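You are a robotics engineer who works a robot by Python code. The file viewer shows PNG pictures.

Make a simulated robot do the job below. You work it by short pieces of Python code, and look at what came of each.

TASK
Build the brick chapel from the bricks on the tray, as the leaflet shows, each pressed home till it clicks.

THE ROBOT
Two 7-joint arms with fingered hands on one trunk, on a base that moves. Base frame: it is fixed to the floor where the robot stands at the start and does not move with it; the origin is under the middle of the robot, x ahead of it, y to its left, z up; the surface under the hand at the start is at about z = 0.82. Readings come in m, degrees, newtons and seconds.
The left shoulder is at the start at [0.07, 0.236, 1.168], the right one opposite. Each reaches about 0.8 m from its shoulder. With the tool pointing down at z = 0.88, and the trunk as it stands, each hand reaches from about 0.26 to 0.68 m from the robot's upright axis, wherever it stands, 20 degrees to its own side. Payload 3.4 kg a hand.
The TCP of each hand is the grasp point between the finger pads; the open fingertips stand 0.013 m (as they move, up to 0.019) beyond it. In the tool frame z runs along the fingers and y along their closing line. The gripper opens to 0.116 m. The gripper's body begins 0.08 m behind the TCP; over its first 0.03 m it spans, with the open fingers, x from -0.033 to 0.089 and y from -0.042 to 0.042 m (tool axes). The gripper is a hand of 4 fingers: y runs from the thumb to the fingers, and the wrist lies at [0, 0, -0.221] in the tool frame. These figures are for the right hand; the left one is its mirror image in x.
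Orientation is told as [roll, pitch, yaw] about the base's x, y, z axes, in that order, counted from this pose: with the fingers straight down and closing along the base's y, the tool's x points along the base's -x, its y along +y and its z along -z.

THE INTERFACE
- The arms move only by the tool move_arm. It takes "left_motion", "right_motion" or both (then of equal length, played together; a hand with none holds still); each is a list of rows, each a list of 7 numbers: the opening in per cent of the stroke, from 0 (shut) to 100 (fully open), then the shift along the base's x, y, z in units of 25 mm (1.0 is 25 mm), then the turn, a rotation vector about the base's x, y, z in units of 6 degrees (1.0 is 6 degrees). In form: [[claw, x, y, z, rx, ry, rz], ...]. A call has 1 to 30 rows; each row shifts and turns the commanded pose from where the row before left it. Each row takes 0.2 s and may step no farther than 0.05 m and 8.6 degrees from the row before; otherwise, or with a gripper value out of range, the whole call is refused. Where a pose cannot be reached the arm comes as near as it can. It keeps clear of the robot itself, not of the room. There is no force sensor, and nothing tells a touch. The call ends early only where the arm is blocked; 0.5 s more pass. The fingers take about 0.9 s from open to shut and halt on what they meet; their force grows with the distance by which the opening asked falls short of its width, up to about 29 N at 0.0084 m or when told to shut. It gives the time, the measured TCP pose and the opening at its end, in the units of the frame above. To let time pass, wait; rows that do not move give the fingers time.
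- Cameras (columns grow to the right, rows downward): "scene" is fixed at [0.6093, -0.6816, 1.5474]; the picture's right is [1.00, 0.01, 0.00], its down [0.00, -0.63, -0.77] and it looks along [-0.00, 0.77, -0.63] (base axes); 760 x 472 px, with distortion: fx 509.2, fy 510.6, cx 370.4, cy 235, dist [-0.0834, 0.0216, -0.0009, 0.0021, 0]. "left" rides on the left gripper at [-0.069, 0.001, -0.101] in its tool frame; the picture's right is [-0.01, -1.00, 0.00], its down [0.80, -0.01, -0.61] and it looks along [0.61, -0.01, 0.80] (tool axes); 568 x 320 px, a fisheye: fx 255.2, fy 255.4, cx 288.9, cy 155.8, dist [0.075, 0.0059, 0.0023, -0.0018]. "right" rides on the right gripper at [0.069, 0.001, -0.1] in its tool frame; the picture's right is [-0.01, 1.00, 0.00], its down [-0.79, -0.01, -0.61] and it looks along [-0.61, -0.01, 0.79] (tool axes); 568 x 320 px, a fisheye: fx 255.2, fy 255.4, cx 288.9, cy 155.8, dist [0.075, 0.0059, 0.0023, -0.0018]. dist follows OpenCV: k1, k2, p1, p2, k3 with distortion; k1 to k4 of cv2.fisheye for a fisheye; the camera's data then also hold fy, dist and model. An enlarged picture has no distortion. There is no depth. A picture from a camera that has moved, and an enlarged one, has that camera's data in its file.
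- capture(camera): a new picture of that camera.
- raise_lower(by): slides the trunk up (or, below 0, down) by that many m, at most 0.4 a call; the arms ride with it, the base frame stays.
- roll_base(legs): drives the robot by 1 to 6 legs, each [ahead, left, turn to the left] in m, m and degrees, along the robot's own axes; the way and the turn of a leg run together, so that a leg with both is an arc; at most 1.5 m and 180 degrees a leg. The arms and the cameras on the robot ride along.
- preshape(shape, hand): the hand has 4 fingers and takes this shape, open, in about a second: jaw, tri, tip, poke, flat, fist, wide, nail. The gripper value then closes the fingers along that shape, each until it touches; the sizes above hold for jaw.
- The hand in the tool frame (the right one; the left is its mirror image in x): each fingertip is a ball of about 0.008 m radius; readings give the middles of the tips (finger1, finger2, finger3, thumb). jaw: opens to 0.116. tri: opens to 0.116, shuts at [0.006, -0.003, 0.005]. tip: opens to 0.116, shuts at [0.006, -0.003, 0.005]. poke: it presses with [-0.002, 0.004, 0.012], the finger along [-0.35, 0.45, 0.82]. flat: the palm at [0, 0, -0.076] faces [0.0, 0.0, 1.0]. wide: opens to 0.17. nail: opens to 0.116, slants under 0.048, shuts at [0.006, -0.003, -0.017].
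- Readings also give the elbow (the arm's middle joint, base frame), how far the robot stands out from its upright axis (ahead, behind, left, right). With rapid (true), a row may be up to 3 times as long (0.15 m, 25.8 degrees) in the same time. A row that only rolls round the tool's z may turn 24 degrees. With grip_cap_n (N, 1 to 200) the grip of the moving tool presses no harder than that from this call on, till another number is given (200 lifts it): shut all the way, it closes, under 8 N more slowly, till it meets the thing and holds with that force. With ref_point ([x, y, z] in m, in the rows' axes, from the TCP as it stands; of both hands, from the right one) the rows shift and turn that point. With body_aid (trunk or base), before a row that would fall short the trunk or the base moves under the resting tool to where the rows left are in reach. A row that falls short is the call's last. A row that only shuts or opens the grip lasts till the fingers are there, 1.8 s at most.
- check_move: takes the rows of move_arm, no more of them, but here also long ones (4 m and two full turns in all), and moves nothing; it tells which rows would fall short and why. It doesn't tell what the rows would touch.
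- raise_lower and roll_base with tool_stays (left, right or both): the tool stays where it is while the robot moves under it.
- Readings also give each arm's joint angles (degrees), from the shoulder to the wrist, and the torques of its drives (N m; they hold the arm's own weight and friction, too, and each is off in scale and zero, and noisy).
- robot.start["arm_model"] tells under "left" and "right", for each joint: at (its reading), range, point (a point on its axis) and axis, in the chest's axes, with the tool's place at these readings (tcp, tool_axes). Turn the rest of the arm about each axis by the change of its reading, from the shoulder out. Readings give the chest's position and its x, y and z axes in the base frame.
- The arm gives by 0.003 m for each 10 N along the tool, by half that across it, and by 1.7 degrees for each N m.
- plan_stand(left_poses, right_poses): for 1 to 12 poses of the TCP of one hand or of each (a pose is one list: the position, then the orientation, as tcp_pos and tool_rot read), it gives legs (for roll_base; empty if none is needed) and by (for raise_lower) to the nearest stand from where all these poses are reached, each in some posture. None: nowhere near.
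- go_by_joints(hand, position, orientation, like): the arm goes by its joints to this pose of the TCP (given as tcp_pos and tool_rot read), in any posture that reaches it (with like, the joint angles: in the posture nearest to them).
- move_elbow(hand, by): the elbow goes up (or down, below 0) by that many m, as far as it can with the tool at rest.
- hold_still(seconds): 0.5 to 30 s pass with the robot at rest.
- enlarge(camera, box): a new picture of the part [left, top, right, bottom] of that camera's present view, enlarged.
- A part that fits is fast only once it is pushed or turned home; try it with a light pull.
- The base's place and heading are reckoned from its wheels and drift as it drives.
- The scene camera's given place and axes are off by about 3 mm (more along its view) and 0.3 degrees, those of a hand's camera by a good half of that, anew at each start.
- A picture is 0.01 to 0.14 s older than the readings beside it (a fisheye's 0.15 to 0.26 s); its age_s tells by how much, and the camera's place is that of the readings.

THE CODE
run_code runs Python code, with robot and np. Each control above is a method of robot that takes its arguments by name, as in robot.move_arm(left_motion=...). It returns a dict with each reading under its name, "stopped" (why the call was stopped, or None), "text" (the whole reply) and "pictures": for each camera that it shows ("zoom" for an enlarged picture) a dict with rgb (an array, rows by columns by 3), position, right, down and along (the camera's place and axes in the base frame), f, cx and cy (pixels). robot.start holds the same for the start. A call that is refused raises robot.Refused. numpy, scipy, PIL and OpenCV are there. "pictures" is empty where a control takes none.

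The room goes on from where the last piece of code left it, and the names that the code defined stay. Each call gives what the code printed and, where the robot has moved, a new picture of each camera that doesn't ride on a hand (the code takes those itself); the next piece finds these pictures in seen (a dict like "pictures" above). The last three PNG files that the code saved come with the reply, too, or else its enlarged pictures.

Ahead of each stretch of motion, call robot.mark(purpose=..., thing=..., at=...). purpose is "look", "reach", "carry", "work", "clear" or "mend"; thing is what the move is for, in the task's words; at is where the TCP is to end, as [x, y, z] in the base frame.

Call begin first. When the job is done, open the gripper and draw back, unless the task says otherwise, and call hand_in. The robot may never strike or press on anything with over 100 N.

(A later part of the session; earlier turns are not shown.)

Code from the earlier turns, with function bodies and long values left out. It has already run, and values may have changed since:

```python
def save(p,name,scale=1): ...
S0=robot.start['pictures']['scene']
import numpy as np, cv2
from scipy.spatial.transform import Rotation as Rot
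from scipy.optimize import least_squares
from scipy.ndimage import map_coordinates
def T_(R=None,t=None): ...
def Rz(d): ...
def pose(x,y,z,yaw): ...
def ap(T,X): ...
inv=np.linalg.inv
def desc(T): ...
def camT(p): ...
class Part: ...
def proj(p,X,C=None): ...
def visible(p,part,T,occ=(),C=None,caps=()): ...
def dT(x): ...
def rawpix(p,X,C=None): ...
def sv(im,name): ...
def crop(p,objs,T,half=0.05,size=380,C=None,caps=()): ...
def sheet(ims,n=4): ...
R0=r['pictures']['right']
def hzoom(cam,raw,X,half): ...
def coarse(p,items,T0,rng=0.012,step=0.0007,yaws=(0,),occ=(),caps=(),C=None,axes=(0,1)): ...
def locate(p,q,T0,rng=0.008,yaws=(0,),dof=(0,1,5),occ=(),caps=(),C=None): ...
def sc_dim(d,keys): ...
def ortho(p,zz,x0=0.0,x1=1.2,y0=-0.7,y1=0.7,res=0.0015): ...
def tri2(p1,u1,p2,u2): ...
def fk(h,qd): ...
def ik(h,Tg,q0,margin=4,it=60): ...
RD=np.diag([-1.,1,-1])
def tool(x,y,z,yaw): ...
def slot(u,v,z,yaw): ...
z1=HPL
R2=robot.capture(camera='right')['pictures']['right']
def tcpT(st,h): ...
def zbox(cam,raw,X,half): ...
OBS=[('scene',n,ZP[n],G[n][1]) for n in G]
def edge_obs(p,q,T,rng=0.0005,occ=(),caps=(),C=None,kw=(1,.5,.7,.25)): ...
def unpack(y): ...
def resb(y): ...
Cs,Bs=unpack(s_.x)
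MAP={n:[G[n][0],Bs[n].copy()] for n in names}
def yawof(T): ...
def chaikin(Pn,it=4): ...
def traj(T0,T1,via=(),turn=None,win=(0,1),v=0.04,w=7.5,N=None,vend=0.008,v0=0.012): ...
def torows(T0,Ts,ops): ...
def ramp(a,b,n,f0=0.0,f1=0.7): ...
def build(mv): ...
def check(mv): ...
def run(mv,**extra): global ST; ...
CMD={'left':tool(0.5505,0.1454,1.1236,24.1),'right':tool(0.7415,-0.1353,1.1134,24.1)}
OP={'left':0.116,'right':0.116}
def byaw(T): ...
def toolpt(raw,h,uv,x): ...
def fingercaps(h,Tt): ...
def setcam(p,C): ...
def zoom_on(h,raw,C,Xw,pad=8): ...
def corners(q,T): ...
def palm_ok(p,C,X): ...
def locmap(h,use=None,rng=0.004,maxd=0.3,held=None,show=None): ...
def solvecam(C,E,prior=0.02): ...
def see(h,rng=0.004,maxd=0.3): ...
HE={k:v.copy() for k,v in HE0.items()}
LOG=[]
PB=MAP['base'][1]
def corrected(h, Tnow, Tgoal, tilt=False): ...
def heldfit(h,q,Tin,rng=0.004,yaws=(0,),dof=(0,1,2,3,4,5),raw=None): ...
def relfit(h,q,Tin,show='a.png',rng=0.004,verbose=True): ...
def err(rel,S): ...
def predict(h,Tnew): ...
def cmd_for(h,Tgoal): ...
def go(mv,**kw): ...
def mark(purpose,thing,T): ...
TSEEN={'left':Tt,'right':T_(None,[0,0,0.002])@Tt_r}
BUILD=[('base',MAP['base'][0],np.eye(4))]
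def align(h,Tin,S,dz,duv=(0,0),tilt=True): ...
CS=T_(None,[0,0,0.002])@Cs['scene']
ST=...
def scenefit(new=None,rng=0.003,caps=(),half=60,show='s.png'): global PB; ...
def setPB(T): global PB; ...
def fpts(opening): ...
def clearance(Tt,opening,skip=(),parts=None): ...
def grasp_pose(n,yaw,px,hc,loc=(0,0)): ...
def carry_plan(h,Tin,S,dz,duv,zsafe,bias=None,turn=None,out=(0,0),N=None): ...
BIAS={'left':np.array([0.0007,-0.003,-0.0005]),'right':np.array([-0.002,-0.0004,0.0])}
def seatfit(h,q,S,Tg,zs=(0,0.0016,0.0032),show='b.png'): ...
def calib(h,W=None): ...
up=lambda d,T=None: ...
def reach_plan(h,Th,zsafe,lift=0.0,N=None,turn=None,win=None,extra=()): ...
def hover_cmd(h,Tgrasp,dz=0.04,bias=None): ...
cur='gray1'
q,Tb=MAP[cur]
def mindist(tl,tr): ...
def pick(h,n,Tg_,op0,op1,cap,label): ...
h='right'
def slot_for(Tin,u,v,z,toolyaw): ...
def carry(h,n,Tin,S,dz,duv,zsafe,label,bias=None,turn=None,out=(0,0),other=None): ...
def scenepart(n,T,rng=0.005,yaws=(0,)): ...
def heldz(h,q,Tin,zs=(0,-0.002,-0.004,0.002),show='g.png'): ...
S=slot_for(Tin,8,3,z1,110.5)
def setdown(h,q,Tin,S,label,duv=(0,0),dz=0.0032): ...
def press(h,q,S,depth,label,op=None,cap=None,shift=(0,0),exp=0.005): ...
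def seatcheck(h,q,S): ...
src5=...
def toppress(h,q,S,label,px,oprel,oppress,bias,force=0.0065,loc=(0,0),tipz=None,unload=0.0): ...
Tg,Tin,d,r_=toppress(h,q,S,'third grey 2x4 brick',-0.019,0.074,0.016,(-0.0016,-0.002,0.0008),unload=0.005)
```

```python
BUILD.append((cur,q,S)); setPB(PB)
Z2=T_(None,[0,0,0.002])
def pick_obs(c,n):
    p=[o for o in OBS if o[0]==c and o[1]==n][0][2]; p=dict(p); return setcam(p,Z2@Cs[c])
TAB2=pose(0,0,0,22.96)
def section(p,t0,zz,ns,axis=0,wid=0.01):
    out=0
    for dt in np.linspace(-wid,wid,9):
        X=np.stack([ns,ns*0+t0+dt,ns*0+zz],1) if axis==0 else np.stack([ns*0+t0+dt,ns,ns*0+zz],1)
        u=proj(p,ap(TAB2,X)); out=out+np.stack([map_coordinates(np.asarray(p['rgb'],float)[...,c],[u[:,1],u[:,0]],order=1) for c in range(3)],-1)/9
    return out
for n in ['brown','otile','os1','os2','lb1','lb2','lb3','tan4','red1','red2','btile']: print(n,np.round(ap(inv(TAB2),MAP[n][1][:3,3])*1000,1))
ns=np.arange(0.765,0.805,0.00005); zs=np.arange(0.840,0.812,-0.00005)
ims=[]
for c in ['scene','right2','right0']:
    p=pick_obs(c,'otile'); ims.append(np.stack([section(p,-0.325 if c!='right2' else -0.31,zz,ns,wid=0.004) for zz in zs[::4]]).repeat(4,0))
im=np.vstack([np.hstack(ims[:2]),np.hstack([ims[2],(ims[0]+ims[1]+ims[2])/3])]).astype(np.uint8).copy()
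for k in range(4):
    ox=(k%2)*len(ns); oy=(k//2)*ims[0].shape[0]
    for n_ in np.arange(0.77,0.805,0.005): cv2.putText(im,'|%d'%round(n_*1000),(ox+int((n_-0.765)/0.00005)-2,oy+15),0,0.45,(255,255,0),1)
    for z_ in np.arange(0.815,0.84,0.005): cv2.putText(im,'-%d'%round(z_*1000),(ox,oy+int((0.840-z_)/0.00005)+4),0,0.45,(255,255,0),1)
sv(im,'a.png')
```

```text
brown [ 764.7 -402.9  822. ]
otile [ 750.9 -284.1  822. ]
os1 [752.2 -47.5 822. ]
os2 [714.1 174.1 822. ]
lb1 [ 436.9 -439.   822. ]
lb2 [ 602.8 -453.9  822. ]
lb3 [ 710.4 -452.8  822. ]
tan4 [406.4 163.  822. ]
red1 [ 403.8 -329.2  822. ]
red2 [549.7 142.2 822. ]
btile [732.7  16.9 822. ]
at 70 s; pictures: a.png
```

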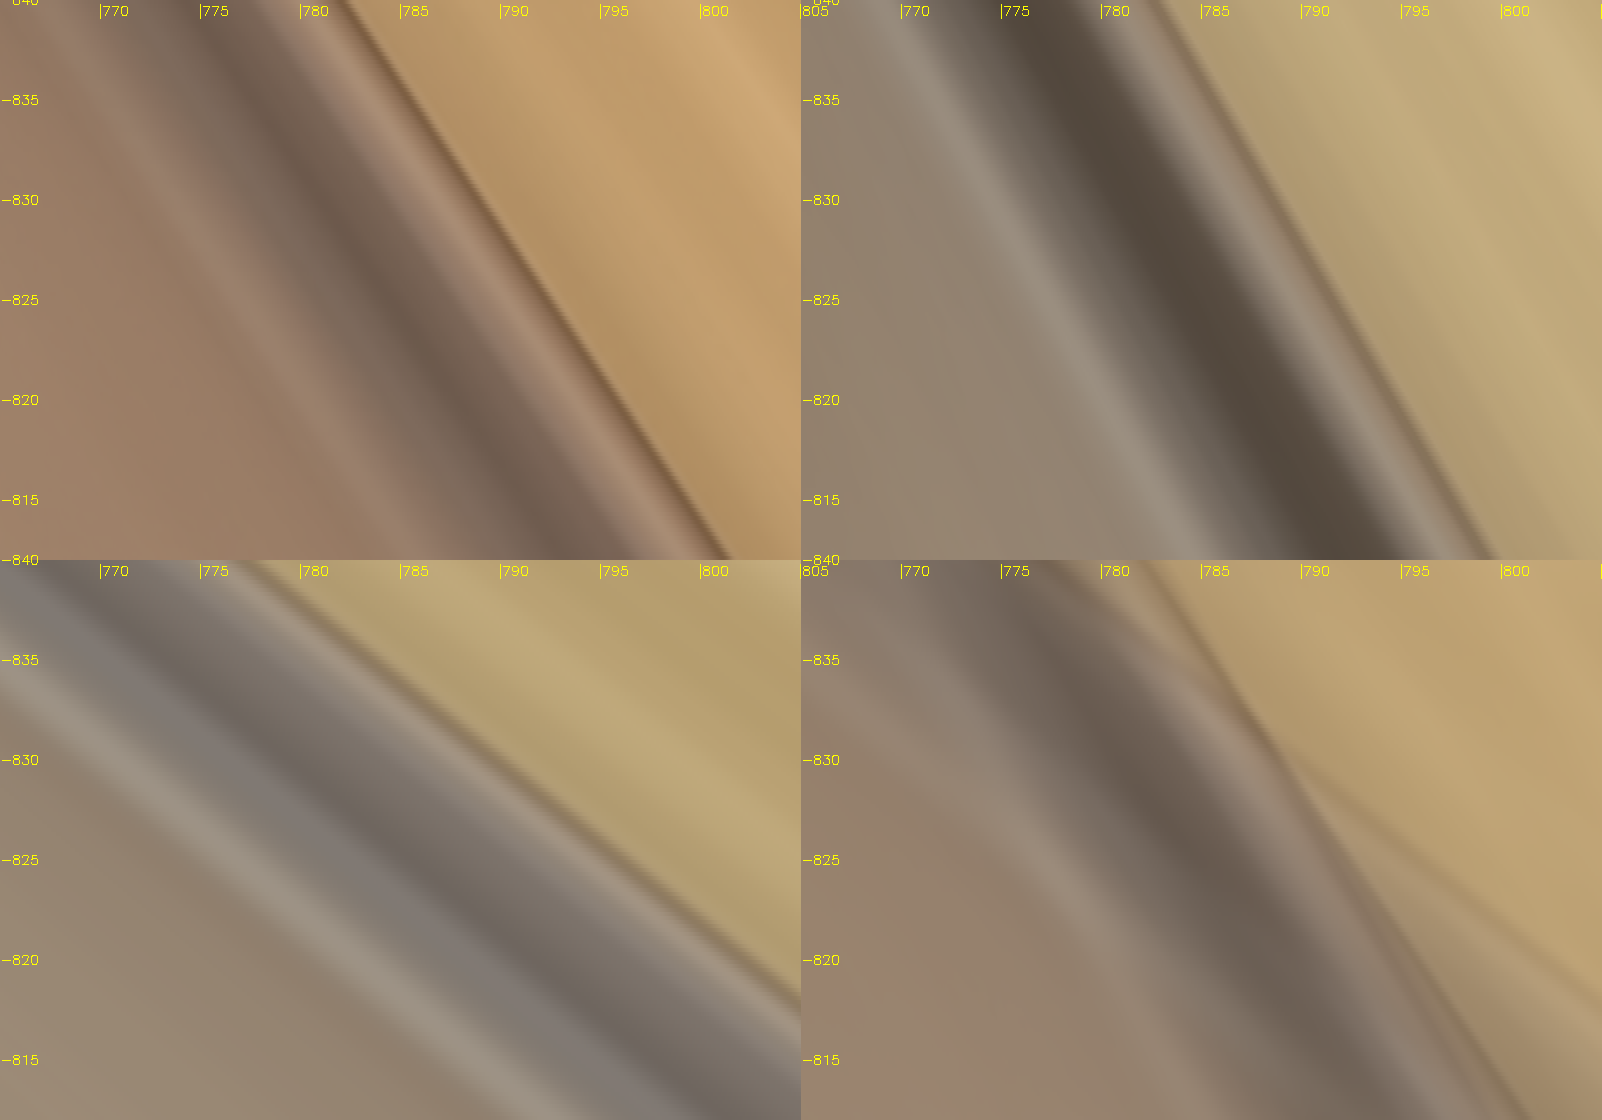

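```python
def Ry(d): return Rot.from_euler('y',d,degrees=True).as_matrix()
def grasp_pose(n,yaw,px,hc,loc=(0,0),tilt=0):
    T=MAP[n][1]; c=ap(T,[loc[0],loc[1],hc]); R=Rz(yaw)@RD@Ry(-tilt*np.sign(px))
    return T_(R,c-R@np.array([px,0,0.005]))
def carry_plan(h,Tin,S,dz,duv,zsafe,bias=None,turn=None,out=(0,0),N=None):
    want=PB@T_(None,[duv[0],duv[1],dz])@S
    R0=CMD[h][:3,:3]; dR=want[:3,:3]@(R0@Tin[:3,:3]).T
    R=Rz(np.degrees(np.arctan2(dR[1,0],dR[0,0])))@R0
    pos=want[:3,3]-R@Tin[:3,3]
    b=BIAS[h] if bias is None else np.array(bias)
    Tc=T_(R,pos-b); a=CMD[h][:3,3]; e=Tc[:3,3]
    v1=np.r_[a[:2]+np.array(out),zsafe]; v2=np.r_[e[:2],zsafe]
    L1=np.linalg.norm(v1-a);L2=np.linalg.norm(v2-v1);L3=np.linalg.norm(e-v2);Lt=L1+L2+L3
    via=[np.r_[a[:2]+0.3*np.array(out),a[2]+0.5*(zsafe-a[2])],v1,v2,np.r_[e[:2],e[2]+0.55*(zsafe-e[2])]]
    tl=traj(CMD[h],Tc,via=via,win=(0.45*L1/Lt,1-0.7*L3/Lt),vend=0.005,v0=0.008,turn=turn,N=N)
    return tl,T_(R,pos)
def slot_for(Tin,u,v,z,toolyaw,h=None):
    h=h or globals()['h']
    R=Rz(toolyaw-yawof(CMD[h]))@CMD[h][:3,:3]
    by=byaw(T_(R)@Tin)-byaw(PB); return slot(u,v,z,90*np.round(by/90))
def tips_tab(Tt,op):
    y=op/2+0.008
    return np.round(ap(inv(TAB2)@Tt,[[x,s*y,0.005] for x in(-0.019,0.019) for s in(-1,1)])*1000-[0,0,822],1).tolist()
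cur='brown'; q,Tb=MAP[cur]; label='brown 1x4 brick'
Tg_=grasp_pose(cur,byaw(Tb)-90,0.019,0.015,tilt=10); print(clearance(Tg_,0.074,[cur]),tips_tab(Tg_,0.074))
Th=hover_cmd(h,Tg_,bias=(-0.0016,-0.002,0.0005))
tr=reach_plan(h,Th,0.905,lift=0.04)
mv={h:(tr,ramp(0.016,0.074,len(tr),0.3,0.9))}; c=check(mv); print(c)
assert c.startswith('every')
mark('reach',label,Th); go(mv)
Tt,pics,items,C2,raw=see(h); TSEEN[h]=Tt; save(raw,'r.png',2)
```

```text
[(np.float64(30.6), 'base'), (np.float64(40.4), 'gray2'), (np.float64(40.9), 'gray1')] [[813.9, -434.6, 21.6], [786.9, -348.7, 21.6], [778.2, -445.8, 15.0], [751.2, -359.9, 15.0]]
every row is in reach (13 rows)
right t=73.1 rows 13 read-cmd mm [-1.8 -0.4  1.4] deg [ 0.   0.1 -0.2] open 0.0761 q [82.1, 24.6, -89.2, 60.3, -98.5, 74.8, 110.3]
seen ['brown', 'otile'] med px 0.44 tcp-cmd mm [-1.2  -1.51  3.32] rot [ 0.32  0.19 -0.08]
at 73 s; pictures: scene, r.png
```

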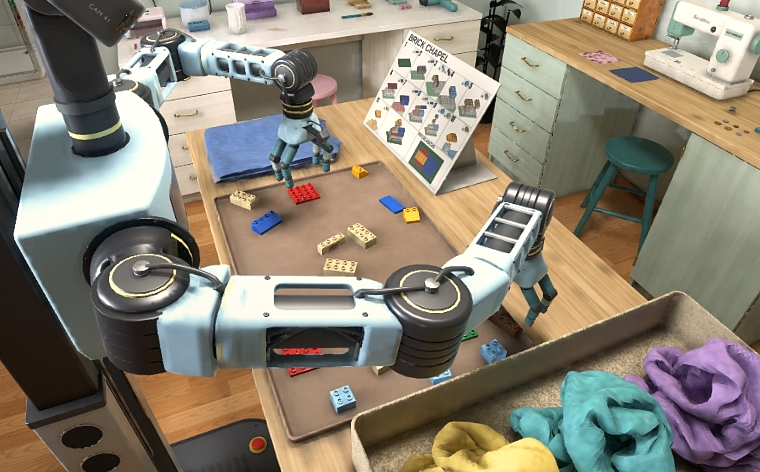

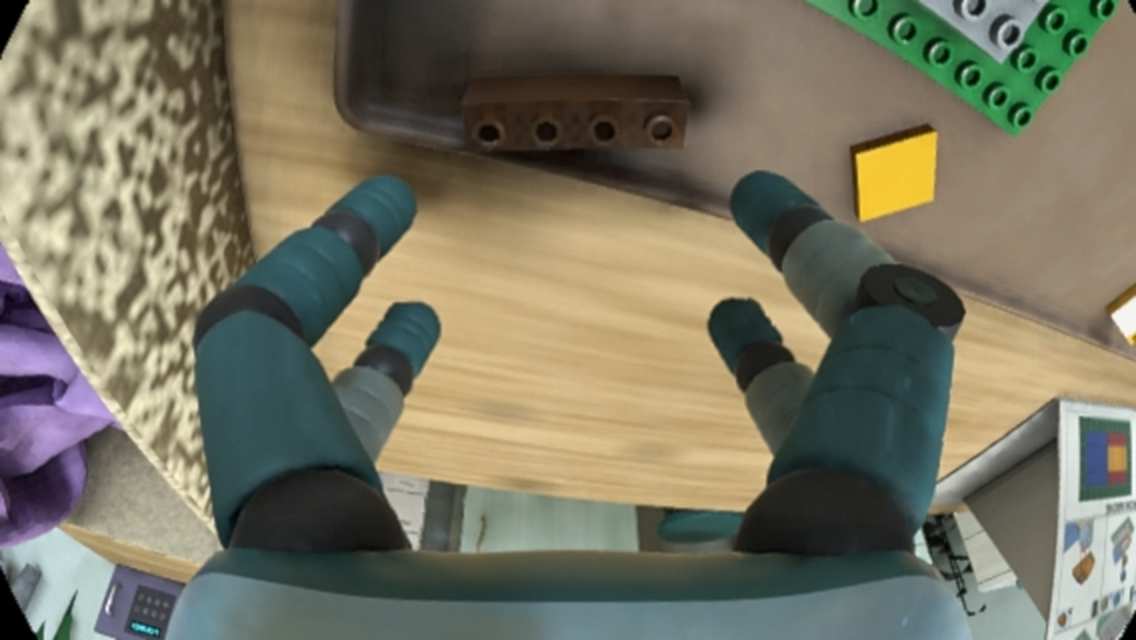

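```python
def see(h,rng=0.004,maxd=0.3,updatePB=True):
    raw=robot.capture(camera=h)['pictures'][h]
    C=CMD[h]@HE[h];caps=fingercaps(h,CMD[h]);built=[b[0] for b in BUILD]
    E=[];pics=[];items=[]
    for n,(q,T) in MAP.items():
        if n in built: continue
        c=ap(T,[0,0,q.h]);Y=(c-C[:3,3])@C[:3,:3];u=rawpix(raw,c,C)[0]
        if np.linalg.norm(Y)>maxd or Y[2]<0.03 or not(70<u[0]<500 and -10<u[1]<260): continue
        p=zoom_on(h,raw,C,corners(q,T))
        occ=[MAP[b] for b in built]
        v=visible(p,q,T,occ,C,caps)&palm_ok(p,C,ap(T,q.X))
        if v.sum()<70: continue
        T2,info=locate(p,q,T,rng,caps=caps,dof=(0,1,2,5),occ=occ)
        e=edge_obs(p,q,T2,caps=caps,occ=occ)
        if e is None or info['inl']<0.55: print('  skip',n,info);continue
        e['Xw']=ap(T,e['X']);e['n']=n;e['T2']=T2;E.append(e);pics.append(p);items.append((n,q,T))
    # the build: its place on the tray is free, its height and level are known
    Eb=[]
    its=[(qq,S_) for n,qq,S_ in BUILD]; Xb=np.vstack([ap(PB@S_,qq.X[::7]) for qq,S_ in its]); Yb=(Xb-C[:3,3])@C[:3,:3]; ub=rawpix(raw,Xb,C)
    ok=(Yb[:,2]>0.04)&(ub[:,0]>80)&(ub[:,0]<490)&(ub[:,1]>0)&(ub[:,1]<260)&(np.linalg.norm(Yb,axis=1)<maxd)
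    if ok.sum()>60:
        p=zoom_on(h,raw,C,Xb[ok],pad=2)
        try:
            T2,info=locate(p,its,PB,rng,caps=caps,dof=(0,1,2,5))
            if info['inl']>0.6:
                for k,(qq,S_) in enumerate(its):
                    e=edge_obs(p,qq,T2@S_,caps=caps,occ=[(a,T2@b) for j,(a,b) in enumerate(its) if j!=k])
                    if e is not None and len(e['X']): e['Xb']=ap(S_,e['X']); e['w']=e['w']*0.5; Eb.append(e)
            else: print('  skip build',info)
        except Exception as ex: print('  build failed',ex)
    Tc0=CMD[h]
    def unp(y): return Tc0@dT(y[:6]*1e-3)@HE[h],PB@pose(y[6]*1e-3,y[7]*1e-3,0,y[8])
    def res(y):
        Ck,Pk=unp(y)
        return np.concatenate([((proj(e['K'],e['Xw'],Ck)-e['m'])*e['nr']).sum(1)*np.sqrt(e['w']) for e in E]+[((proj(e['K'],ap(Pk,e['Xb']),Ck)-e['m'])*e['nr']).sum(1)*np.sqrt(e['w']) for e in Eb]+[y[:3]*0.05,np.repeat(y[3:6]*0.1,30),y[6:9]*0.2])
    s=least_squares(res,np.zeros(9),loss='soft_l1',f_scale=2,max_nfev=15)
    s=least_squares(res,s.x,loss='cauchy',f_scale=0.6,max_nfev=15)
    C2,Pk=unp(s.x)
    LOG.append(dict(h=h,C=C2,cmd=CMD[h].copy(),read=tcpT(ST,h),stated=camT(raw),q=ST[h+'_joint angles']))
    Tt=C2@inv(HE[h]);D=Tt[:3,3]-CMD[h][:3,3]
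    print('seen',[e['n'] for e in E],'med px %.2f'%np.median(np.abs(s.fun)),'tcp-cmd mm',np.round(D*1000,2),'rot',np.round(Rot.from_matrix(Tt[:3,:3]@CMD[h][:3,:3].T).as_rotvec(degrees=True),2),('plate moved '+str(np.round(s.x[6:],2))) if Eb else '')
    if Eb and updatePB and len(E)>=1: setPB(Pk)
    TSEEN[h]=Tt
    return Tt,pics,items,C2,raw
LOG.pop(); Tt,pics,items,C2,raw=see(h)
```

```text
seen ['brown', 'otile'] med px 0.39 tcp-cmd mm [-1.31 -1.54  3.55] rot [ 0.24  0.14 -0.11]
at 73 s; pictures: 401_zoom.png, 402_zoom.png
```

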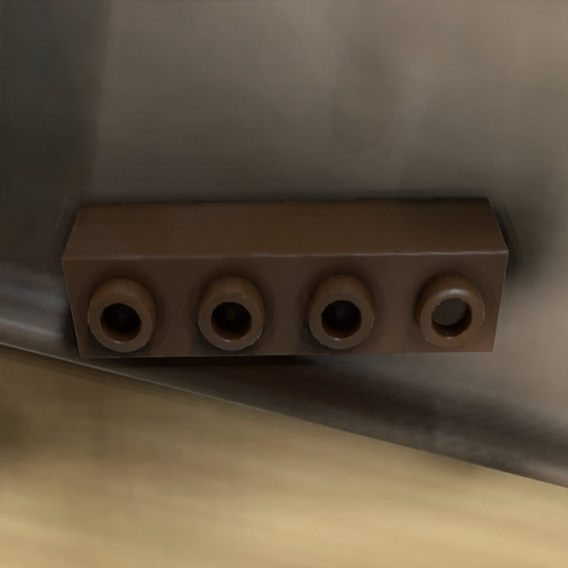

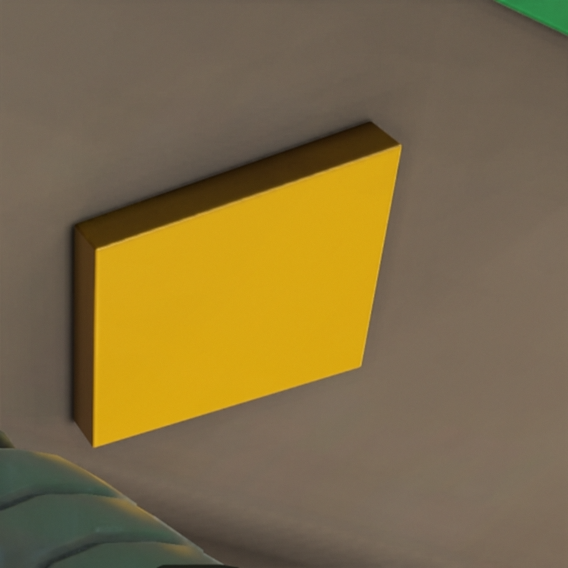

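```python
Tin,info=pick(h,cur,Tg_,0.074,0.044,6,label)
def lift(h,q,Tin,label,dz=0.03,out=(0,0)):
    Tl=T_(None,[out[0],out[1],dz])@CMD[h]
    mark('carry',label,Tl); go({h:(traj(CMD[h],Tl,v0=0.008,vend=0.012),OP[h])})
    Tin,info=heldz(h,q,Tin); print(ST[h+'_fingertips']); return Tin,info
if info['inl']>0.7: Tin,info=lift(h,q,Tin,label)
```

```text
right t=75.5 rows 6 read-cmd mm [-2.9  1.4  3.2] deg [-0.1  0.2 -0.1] open 0.0449 q [78.6, 23.1, -90.2, 57.5, -99.8, 71.0, 109.5]
[[0.0191, 0.0358, 0.0036], [-0.0185, 0.0205, 0.0031], [-0.0189, -0.0213, 0.0033], [0.0186, -0.0325, 0.0046]] [14.78, -0.01, 4.96, -0.01, -0.17, -0.21, -0.04]
in hand pos mm [-21.88   0.67 -18.27] rpy [11.69  0.41 89.83] {'n': 282, 'med': 0.053, 'inl': 0.87}
right t=76.5 rows 2 read-cmd mm [-1.6  0.3  1.2] deg [-0.1 -0.1 -0.1] open 0.0456 q [81.2, 24.6, -89.3, 60.2, -99.1, 74.0, 110.3]
in hand pos mm [-21.65   1.1  -19.26] rpy [11.92  0.38 89.94] {'n': 223, 'med': 0.052, 'inl': 0.87}
[[0.019, 0.037, 0.0048], [-0.0191, 0.025, 0.0041], [-0.0189, -0.025, 0.0035], [0.0194, -0.0318, 0.0053]]
at 77 s; pictures: scene, g.png
```

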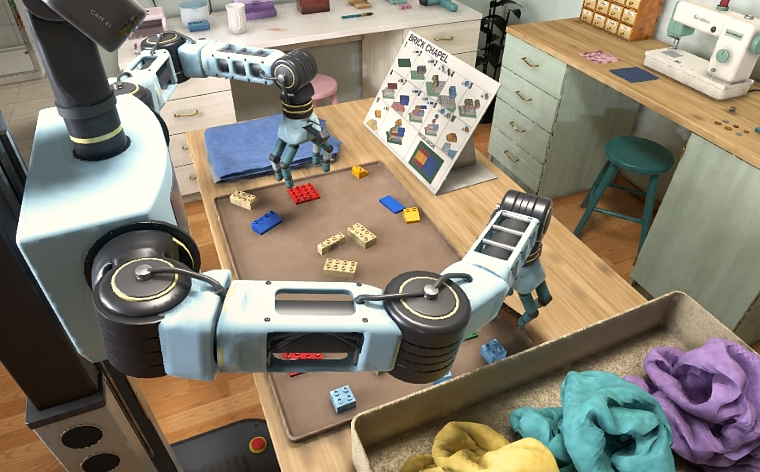

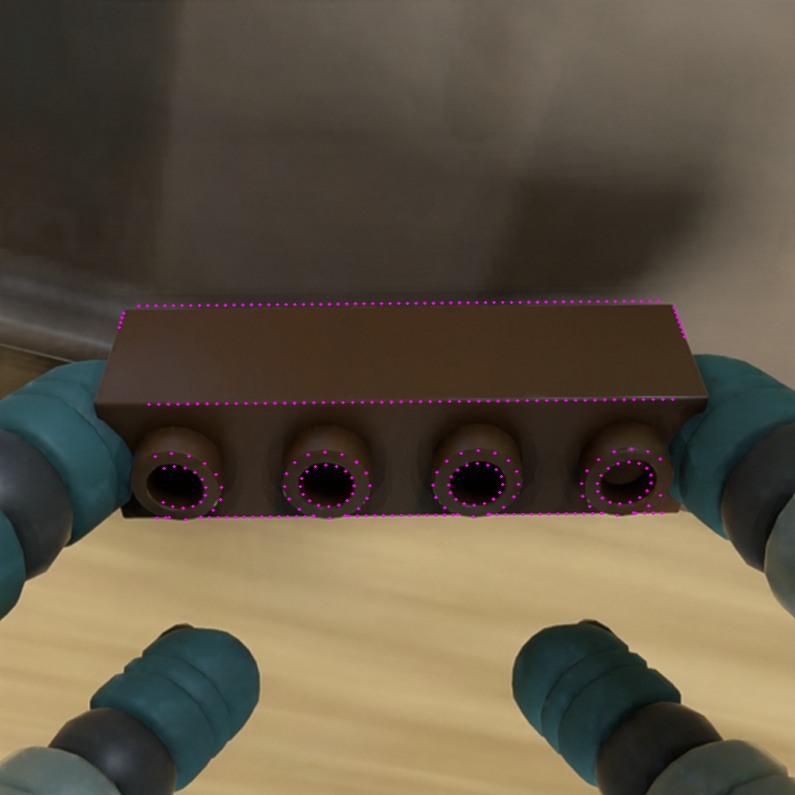

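```python
S=slot_for(Tin,2.5,3,z1,110.5); print(desc(S))
Tg,Tin,rel=carry(h,cur,Tin,S,0.011,(-0.004,0),0.905,label,bias=(-0.0013,-0.001,0.001))
```

```text
pos mm [-40.    0.    6.4] rpy [  0.   0. -90.]
right t=79.9 rows 14 read-cmd mm [-2.1  2.3  0.8] deg [-0.2 -0.1 -0.1] open 0.0438 q [78.6, 20.2, -89.8, 78.4, -95.2, 75.6, 61.1]
build {'n': 1587, 'med': 0.075, 'inl': 0.9} tcp-cmd mm [-1.25 -0.78 -0.54] rot [-0.25  0.27 -0.09]
held {'n': 254, 'med': 0.075, 'inl': 0.91} in hand pos mm [-22.6    0.93 -17.97] rpy [11.87  0.63 89.77]
off slot (u,v,z) mm [-2.98  0.13 10.62] rot deg [ 0.24 -2.01 -0.32]
[15.45, 0.42, 6.88, 0.28, -0.07, -0.11, -0.02] [[0.0198, 0.0363, 0.0055], [-0.0195, 0.022, 0.0029], [-0.0192, -0.0218, 0.0023], [0.0194, -0.0318, 0.0053]]
at 80 s; pictures: scene, a.png
```

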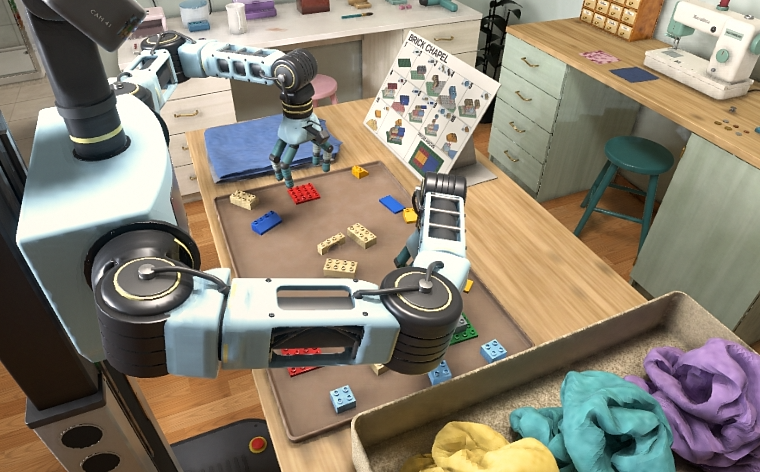

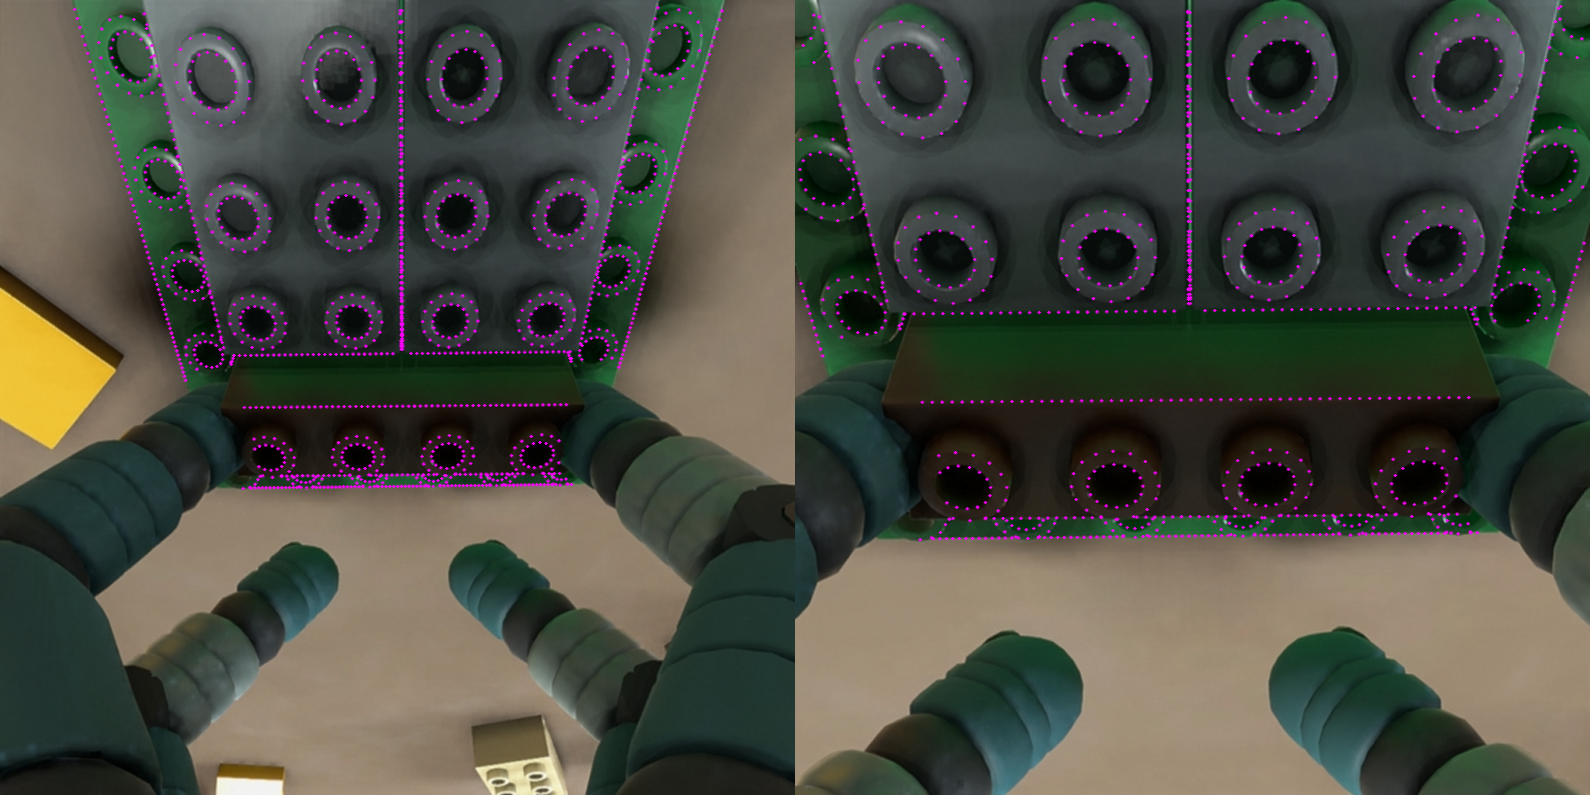

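```python
def align(h,Tin,S,dz,duv=(0,0),gain=0.0):
    cur_=TSEEN[h]@Tin; want=PB@T_(None,[duv[0],duv[1],dz])@S
    rv=Rot.from_matrix(want[:3,:3]@cur_[:3,:3].T).as_rotvec(); rv[:2]*=gain
    Rn=Rot.from_rotvec(rv).as_matrix()@TSEEN[h][:3,:3]
    ref=np.array([0,0,0.006])
    return cmd_for(h,T_(Rn,ap(want,ref)-Rn@ap(Tin,ref)))
def setdown(h,q,Tin,S,label,duv=(0,0),dz=0.0030,gain=0.0):
    global BH
    BH=TSEEN[h][:3,3]-CMD[h][:3,3]+[0,0,0.0005]
    T1=align(h,Tin,S,0.0060,duv,gain); T2=align(h,Tin,S,dz,duv,gain)
    tl=traj(CMD[h],T1,N=2,v=0.004)+[T2]
    mark('carry',label,T2); go({h:(tl,OP[h])})
    Tg,Tin,rel,_=relfit(h,q,Tin,rng=0.002); d,r_=err(rel,S); print(ST[h+'_joint torques'],ST[h+'_fingertips'])
    BH[:2]=(TSEEN[h][:3,3]-CMD[h][:3,3])[:2]
    return Tg,Tin,rel,d,r_
def toppress(h,q,S,label,px,oprel,oppress,bias=None,force=0.0065,loc=(0,0),zc=0.0136,unload=0.0,clear=None):
    """let go, bring the tips of the pair at tool x=px onto the part's top, press"""
    bias=BH if bias is None else np.array(bias)
    R=CMD[h][:3,:3]
    c=ap(PB@S,[loc[0],loc[1],q.h])
    Pseat=c+[0,0,zc-0.009]-R@np.array([px,0,0.009])-bias
    free=Pseat+[0,0,0.0039+(clear or (0.0072 if len(q.studs) else 0.004))]
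    a=CMD[h][:3,3]+[0,0,unload]; o0=OP[h]
    pts=[];ops=[]
    if unload>0: pts.append(a);ops.append(o0)
    pts.append(a+[0,0,0.0005]);ops.append(oprel)
    pts.append(np.r_[a[:2],a[2]+0.55*(free[2]-a[2])]);ops.append(oprel)
    pts.append(np.r_[(a[:2]+free[:2])/2,free[2]]);ops.append(oprel)
    n=max(1,int(np.ceil((oprel-oppress)/0.024)))
    for k in range(1,n+1):
        pts.append(free+[0,0,0.001 if k<n else -0.0005]);ops.append(oprel+(oppress-oprel)*k/n)
    end=Pseat-[0,0,force]; L=free[2]-end[2]; m=int(np.ceil(L/0.0045))
    for k in range(1,m+1):
        s=k/m; pts.append(free+(end-free)*(s*(1.25-0.25*s)));ops.append(oppress)
    mv={h:([T_(R,p) for p in pts],ops)}; c_=check(mv); assert c_.startswith('every'),c_
    mark('work',label,mv[h][0][-1]); go(mv)
    TSEEN[h]=T_(TSEEN[h][:3,:3],Pseat+bias)
    return seatcheck(h,q,S)
Tg,Tin,rel,d,r_=setdown(h,q,Tin,S,label,(-0.0002,0),gain=0.6)
if np.hypot(d[0],d[1])<0.8 and abs(r_[2])<1:
    Tg,Tin,d,r_=toppress(h,q,S,label,0.019,0.074,0.016,force=0.004)
```

```text
right t=81.1 rows 3 read-cmd mm [-1.7  0.5  0.9] deg [-0.1 -0.2  0.2] open 0.0466 q [77.5, 21.7, -89.5, 79.2, -95.1, 74.0, 59.7]
build {'n': 1666, 'med': 0.077, 'inl': 0.89} tcp-cmd mm [-0.99 -1.4   0.48] rot [-0.03  0.18  0.04]
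held {'n': 233, 'med': 0.065, 'inl': 0.88} in hand pos mm [-22.52   0.68 -18.39] rpy [12.15  1.55 89.01]
off slot (u,v,z) mm [0.32 0.39 3.56] rot deg [ 1.   -0.91 -0.81]
[13.84, -0.1, 5.97, 0.31, 0.1, 0.12, -0.05] [[0.0188, 0.037, 0.005], [-0.0193, 0.0239, 0.0035], [-0.0194, -0.024, 0.0044], [0.0195, -0.0326, 0.0055]]
right t=85.3 rows 10 read-cmd mm [-1.7  1.4  2.3] deg [-0.3 -0.4  0.1] open 0.0158 q [78.3, 22.0, -89.2, 80.0, -94.9, 75.1, 60.2]
build {'n': 1499, 'med': 0.071, 'inl': 0.89} tcp-cmd mm [-2.39 -2.98  3.82] rot [-0.2   0.07  0.03]
seat {'n': 60, 'med': 0.036, 'inl': 0.97} top off slot (u,v,z) mm [-0.48 -0.35  0.33] rot deg [ 1.98  4.39 -1.12]
in hand pos mm [-20.57  -2.36 -32.44] rpy [ 6.64  2.49 88.8 ]
[10.99, -0.74, 4.02, 0.24, 0.37, -0.1, 0.05] [[0.0191, 0.0079, 0.0015], [-0.0197, 0.0084, 0.0013], [-0.0189, -0.0069, 0.0014], [0.0195, -0.0101, 0.0023]]
at 85 s; pictures: scene, a.png, b.png
```

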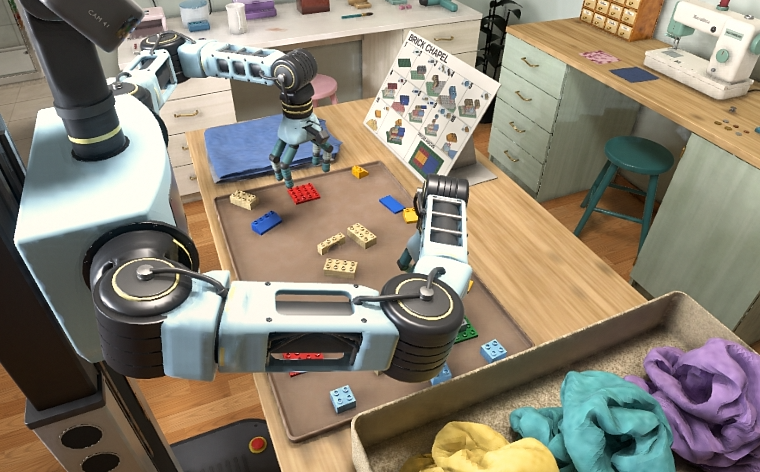

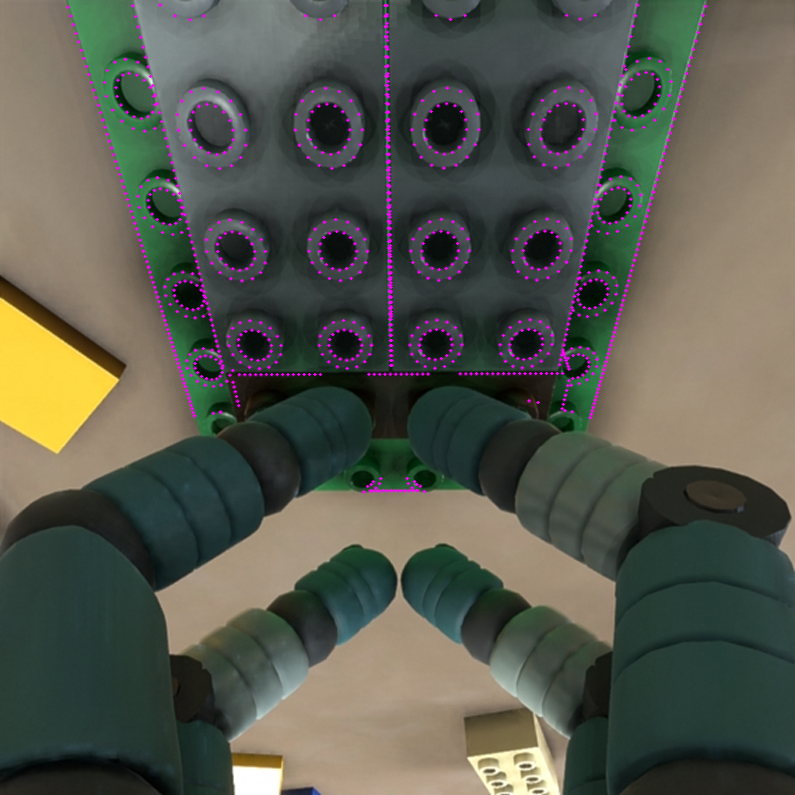

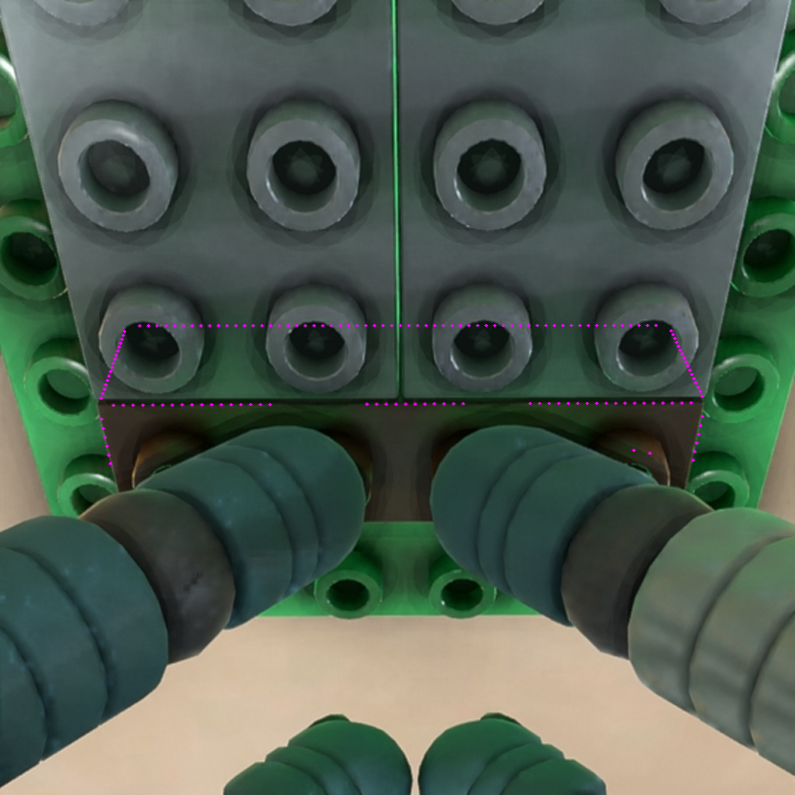

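```python
BUILD.append((cur,q,S)); setPB(PB)
def section2(raw,C,n0,ts,zs,wid=0.03):
    out=0
    TT,ZZ=np.meshgrid(ts,zs)
    for dn in np.linspace(-wid,wid,7):
        X=np.stack([TT*0+n0+dn,TT,ZZ],-1).reshape(-1,3)
        u=rawpix(raw,ap(TAB2,X),C).reshape(TT.shape+(2,)).astype(np.float32)
        out=out+cv2.remap(np.asarray(raw['rgb'],np.float32),u[...,0],u[...,1],cv2.INTER_CUBIC)/7
    return out
ts=np.arange(-0.44,-0.60,-0.00025); zs=np.arange(0.96,0.81,-0.00025)
ims=[section2(S0,CS,0.62,ts,zs),section2(R2,Z2@Cs['right2'],0.66,ts,zs),section2(R0,Z2@Cs['right0'],0.62,ts,zs)]
im=np.clip(np.vstack([np.hstack(ims[:2]),np.hstack([ims[2],sum(ims)/3])]),0,255).astype(np.uint8).copy()
for k in range(4):
    ox=(k%2)*len(ts); oy=(k//2)*len(zs)
    for t_ in np.arange(-0.46,-0.60,-0.02): cv2.putText(im,'|%d'%round(t_*1000),(ox+int((-0.44-t_)/0.00025)-2,oy+15),0,0.45,(255,0,255),1)
    for z_ in np.arange(0.82,0.96,0.02): cv2.putText(im,'-%d'%round(z_*1000),(ox,oy+int((0.96-z_)/0.00025)+4),0,0.45,(255,0,255),1)
sv(im,'a.png')
qa,Ta=MAP['arch']
for op in (0.070,0.074):
  for lx in (0,-0.001):
    print(op,lx,clearance(grasp_pose('arch',byaw(Ta)-90,-0.019,0.015,(lx,0)),op,['arch']))
```

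```text
0.07 0 [(np.float64(-3.7), 'tan3'), (np.float64(31.1), 'tan2'), (np.float64(94.6), 'bs2')]
0.07 -0.001 [(np.float64(-2.7), 'tan3'), (np.float64(31.2), 'tan2'), (np.float64(94.5), 'bs2')]
0.074 0 [(np.float64(-5.4), 'tan3'), (np.float64(31.3), 'tan2'), (np.float64(94.4), 'bs2')]
0.074 -0.001 [(np.float64(-4.4), 'tan3'), (np.float64(31.5), 'tan2'), (np.float64(94.2), 'bs2')]
at 85 s; pictures: a.png
```

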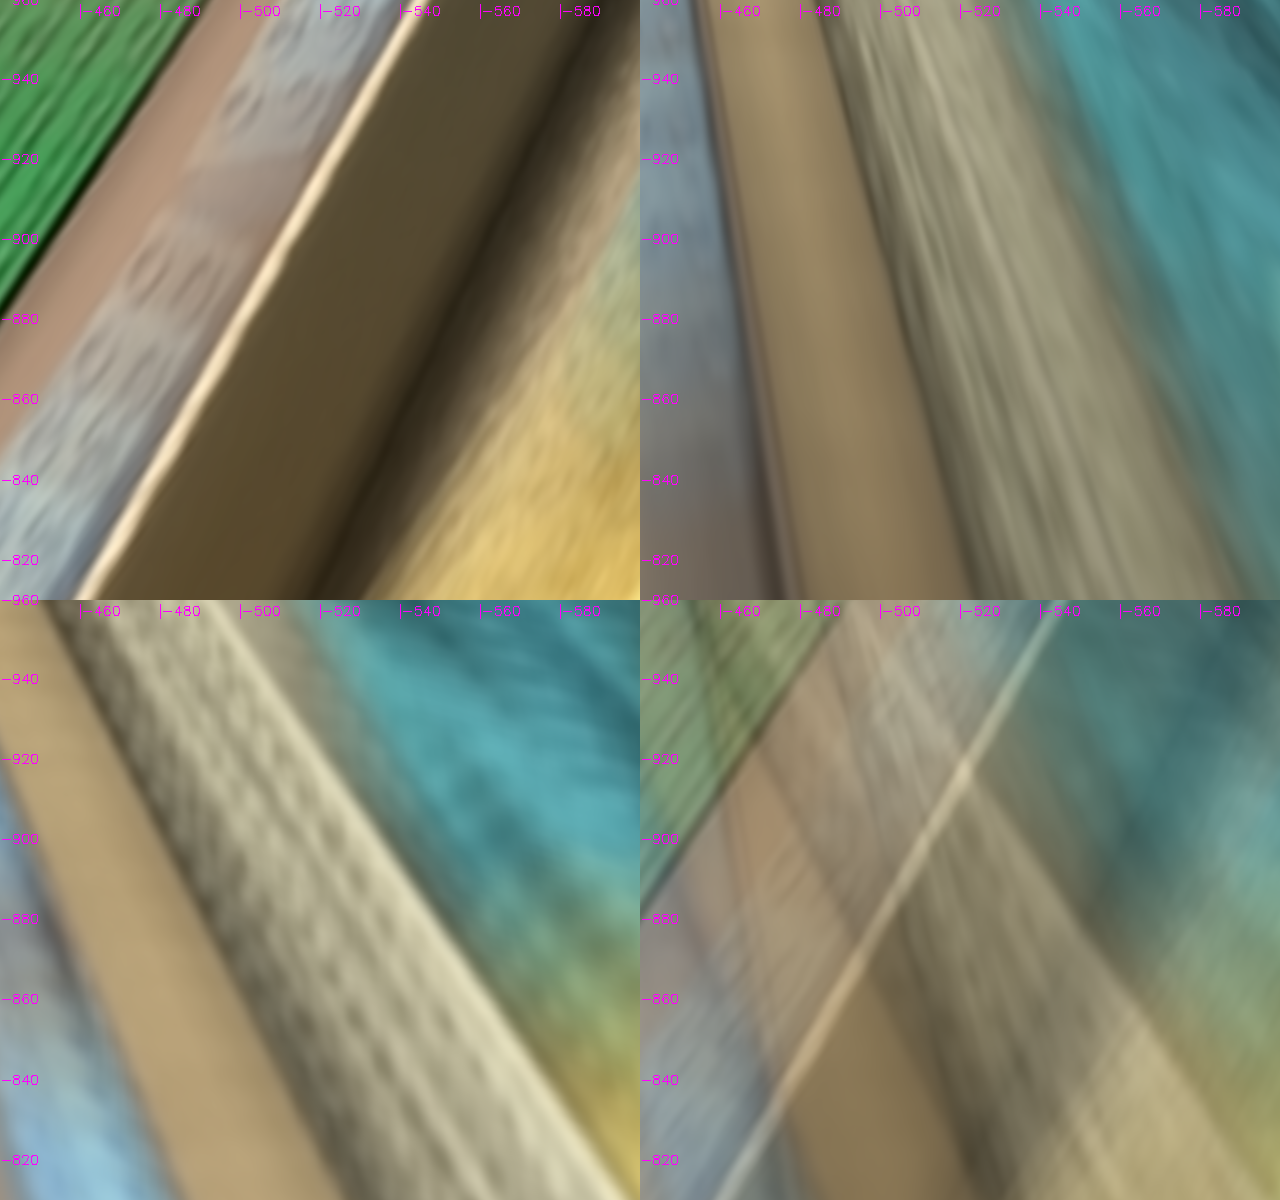

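```python
def body_pts(h,Tt):
    s=1 if h=='right' else -1
    return ap(inv(TAB2)@Tt,[[s*x,y,z] for x in(-0.033,0.06,0.075,0.089) for y in(-0.042,0.042) for z in(-0.08,)])
Tg_r=grasp_pose('lb3',byaw(MAP['lb3'][1])+90,-0.019,0.015,tilt=10); print(clearance(Tg_r,0.044,['lb3']),tips_tab(Tg_r,0.044),np.round(body_pts('right',Tg_r),3)[-4:])
Thr=hover_cmd('right',Tg_r,bias=(-0.0015,-0.0015,0.002))
tr=reach_plan('right',Thr,0.915,lift=0.045)
cur='arch'; q,Tb=MAP[cur]; label='tan arch'
Tg_=grasp_pose(cur,byaw(Tb)-90,-0.019,0.0155,(-0.0015,0))
Th=hover_cmd('left',Tg_,bias=(0,0,0.0005))
tl=[CMD['left']]*4+reach_plan('left',Th,0.92)
mv={'right':(tr,[0.024,0.026]+ramp(0.026,0.044,len(tr)-2,0.2,0.9)),'left':(tl,ramp(0.078,0.070,len(tl),0.3,0.8))}
c=check(mv); print(c,mindist(tl,tr)); assert c.startswith('every')
mark('reach',label,Th); go(mv)
h='left'; Tt,pics,items,C2,raw=see(h); save(raw,'l.png',2)
```

```text
[(np.float64(37.9), 'lb2'), (np.float64(41.8), 'base'), (np.float64(54.7), 'gray1')] [[740.2, -449.8, 15.0], [680.5, -455.9, 15.0], [744.0, -487.0, 21.6], [684.3, -493.1, 21.6]] [[ 0.76  -0.526  0.937]
 [ 0.676 -0.534  0.937]
 [ 0.761 -0.54   0.939]
 [ 0.678 -0.548  0.939]]
every row is in reach (10 rows) 0.337
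right t=88.3 rows 10 read-cmd mm [-1.5  0.2  2.3] deg [-0.2  0.1 -0.3] open 0.0434 q [85.2, 35.4, -94.3, 76.7, -100.2, 88.3, 37.8]
left t=88.3 rows 10 read-cmd mm [-1.6 -1.1  2. ] deg [-0.1  0.2 -0.1] open 0.0707 q [78.5, 57.1, -89.5, 122.6, -100.3, 85.8, -96.9]
seen ['arch', 'tan3', 'bs2'] med px 0.44 tcp-cmd mm [-0.28 -2.58  0.69] rot [ 0.09  0.38 -0.02]
at 88 s; pictures: scene, l.png
```

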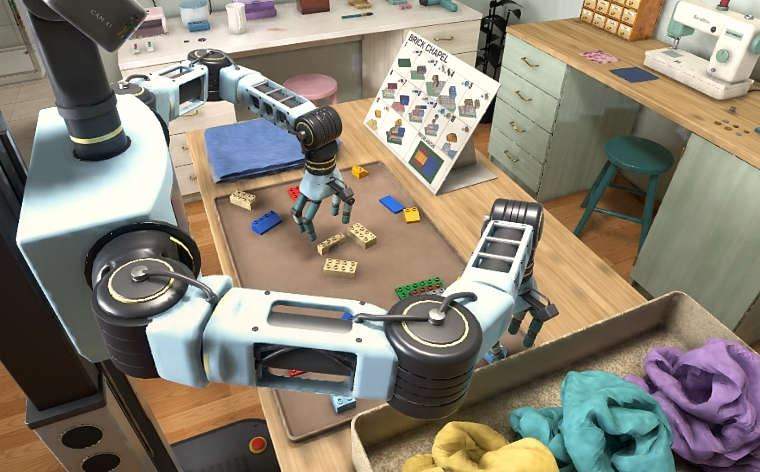

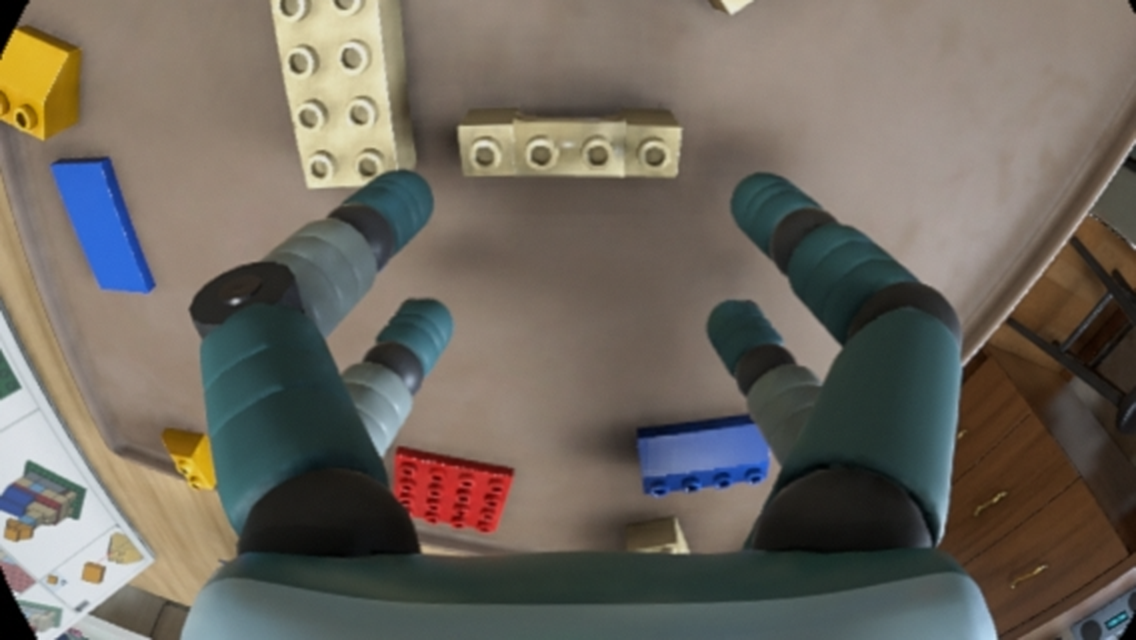

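```python
Tin,info=pick(h,cur,Tg_,0.070,0.044,6,label)
if info['inl']>0.7: Tin,info=lift(h,q,Tin,label)
T2,i2,p=scenepart('tan3',MAP['tan3'][1],yaws=(-6,-3,0,3,6))
```

```text
left t=90.5 rows 5 read-cmd mm [-0.2 -2.   2.8] deg [ 0.   0.1 -0.1] open 0.0464 q [75.8, 56.0, -94.6, 119.6, -105.2, 80.0, -97.5]
[[-0.0184, 0.035, 0.0042], [0.0192, 0.0222, 0.0027], [0.018, -0.0238, 0.003], [-0.0193, -0.0342, 0.0041]] [8.87, 0.85, 4.89, 0.82, -0.14, -0.08, -0.11]
in hand pos mm [ 19.05   0.65 -21.02] rpy [-0.76 -0.33 90.04] {'n': 189, 'med': 0.072, 'inl': 0.92}
left t=91.5 rows 2 read-cmd mm [-0.4 -1.   1. ] deg [-0.1  0.2 -0.1] open 0.0461 q [78.4, 56.8, -92.1, 121.3, -101.6, 83.4, -97.4]
in hand pos mm [ 18.92   1.48 -20.87] rpy [-5.000e-02 -3.600e-01  9.008e+01] {'n': 187, 'med': 0.056, 'inl': 0.94}
[[-0.0184, 0.035, 0.0042], [0.0186, 0.023, 0.0032], [0.0194, -0.025, 0.0038], [-0.0198, -0.0332, 0.0051]]
tan3 moved pos mm [0.01 0.02 0.  ] rpy [ 0.    0.   -0.06] {'n': 561, 'med': 0.109, 'inl': 0.88}
at 92 s; pictures: scene, g.png
```

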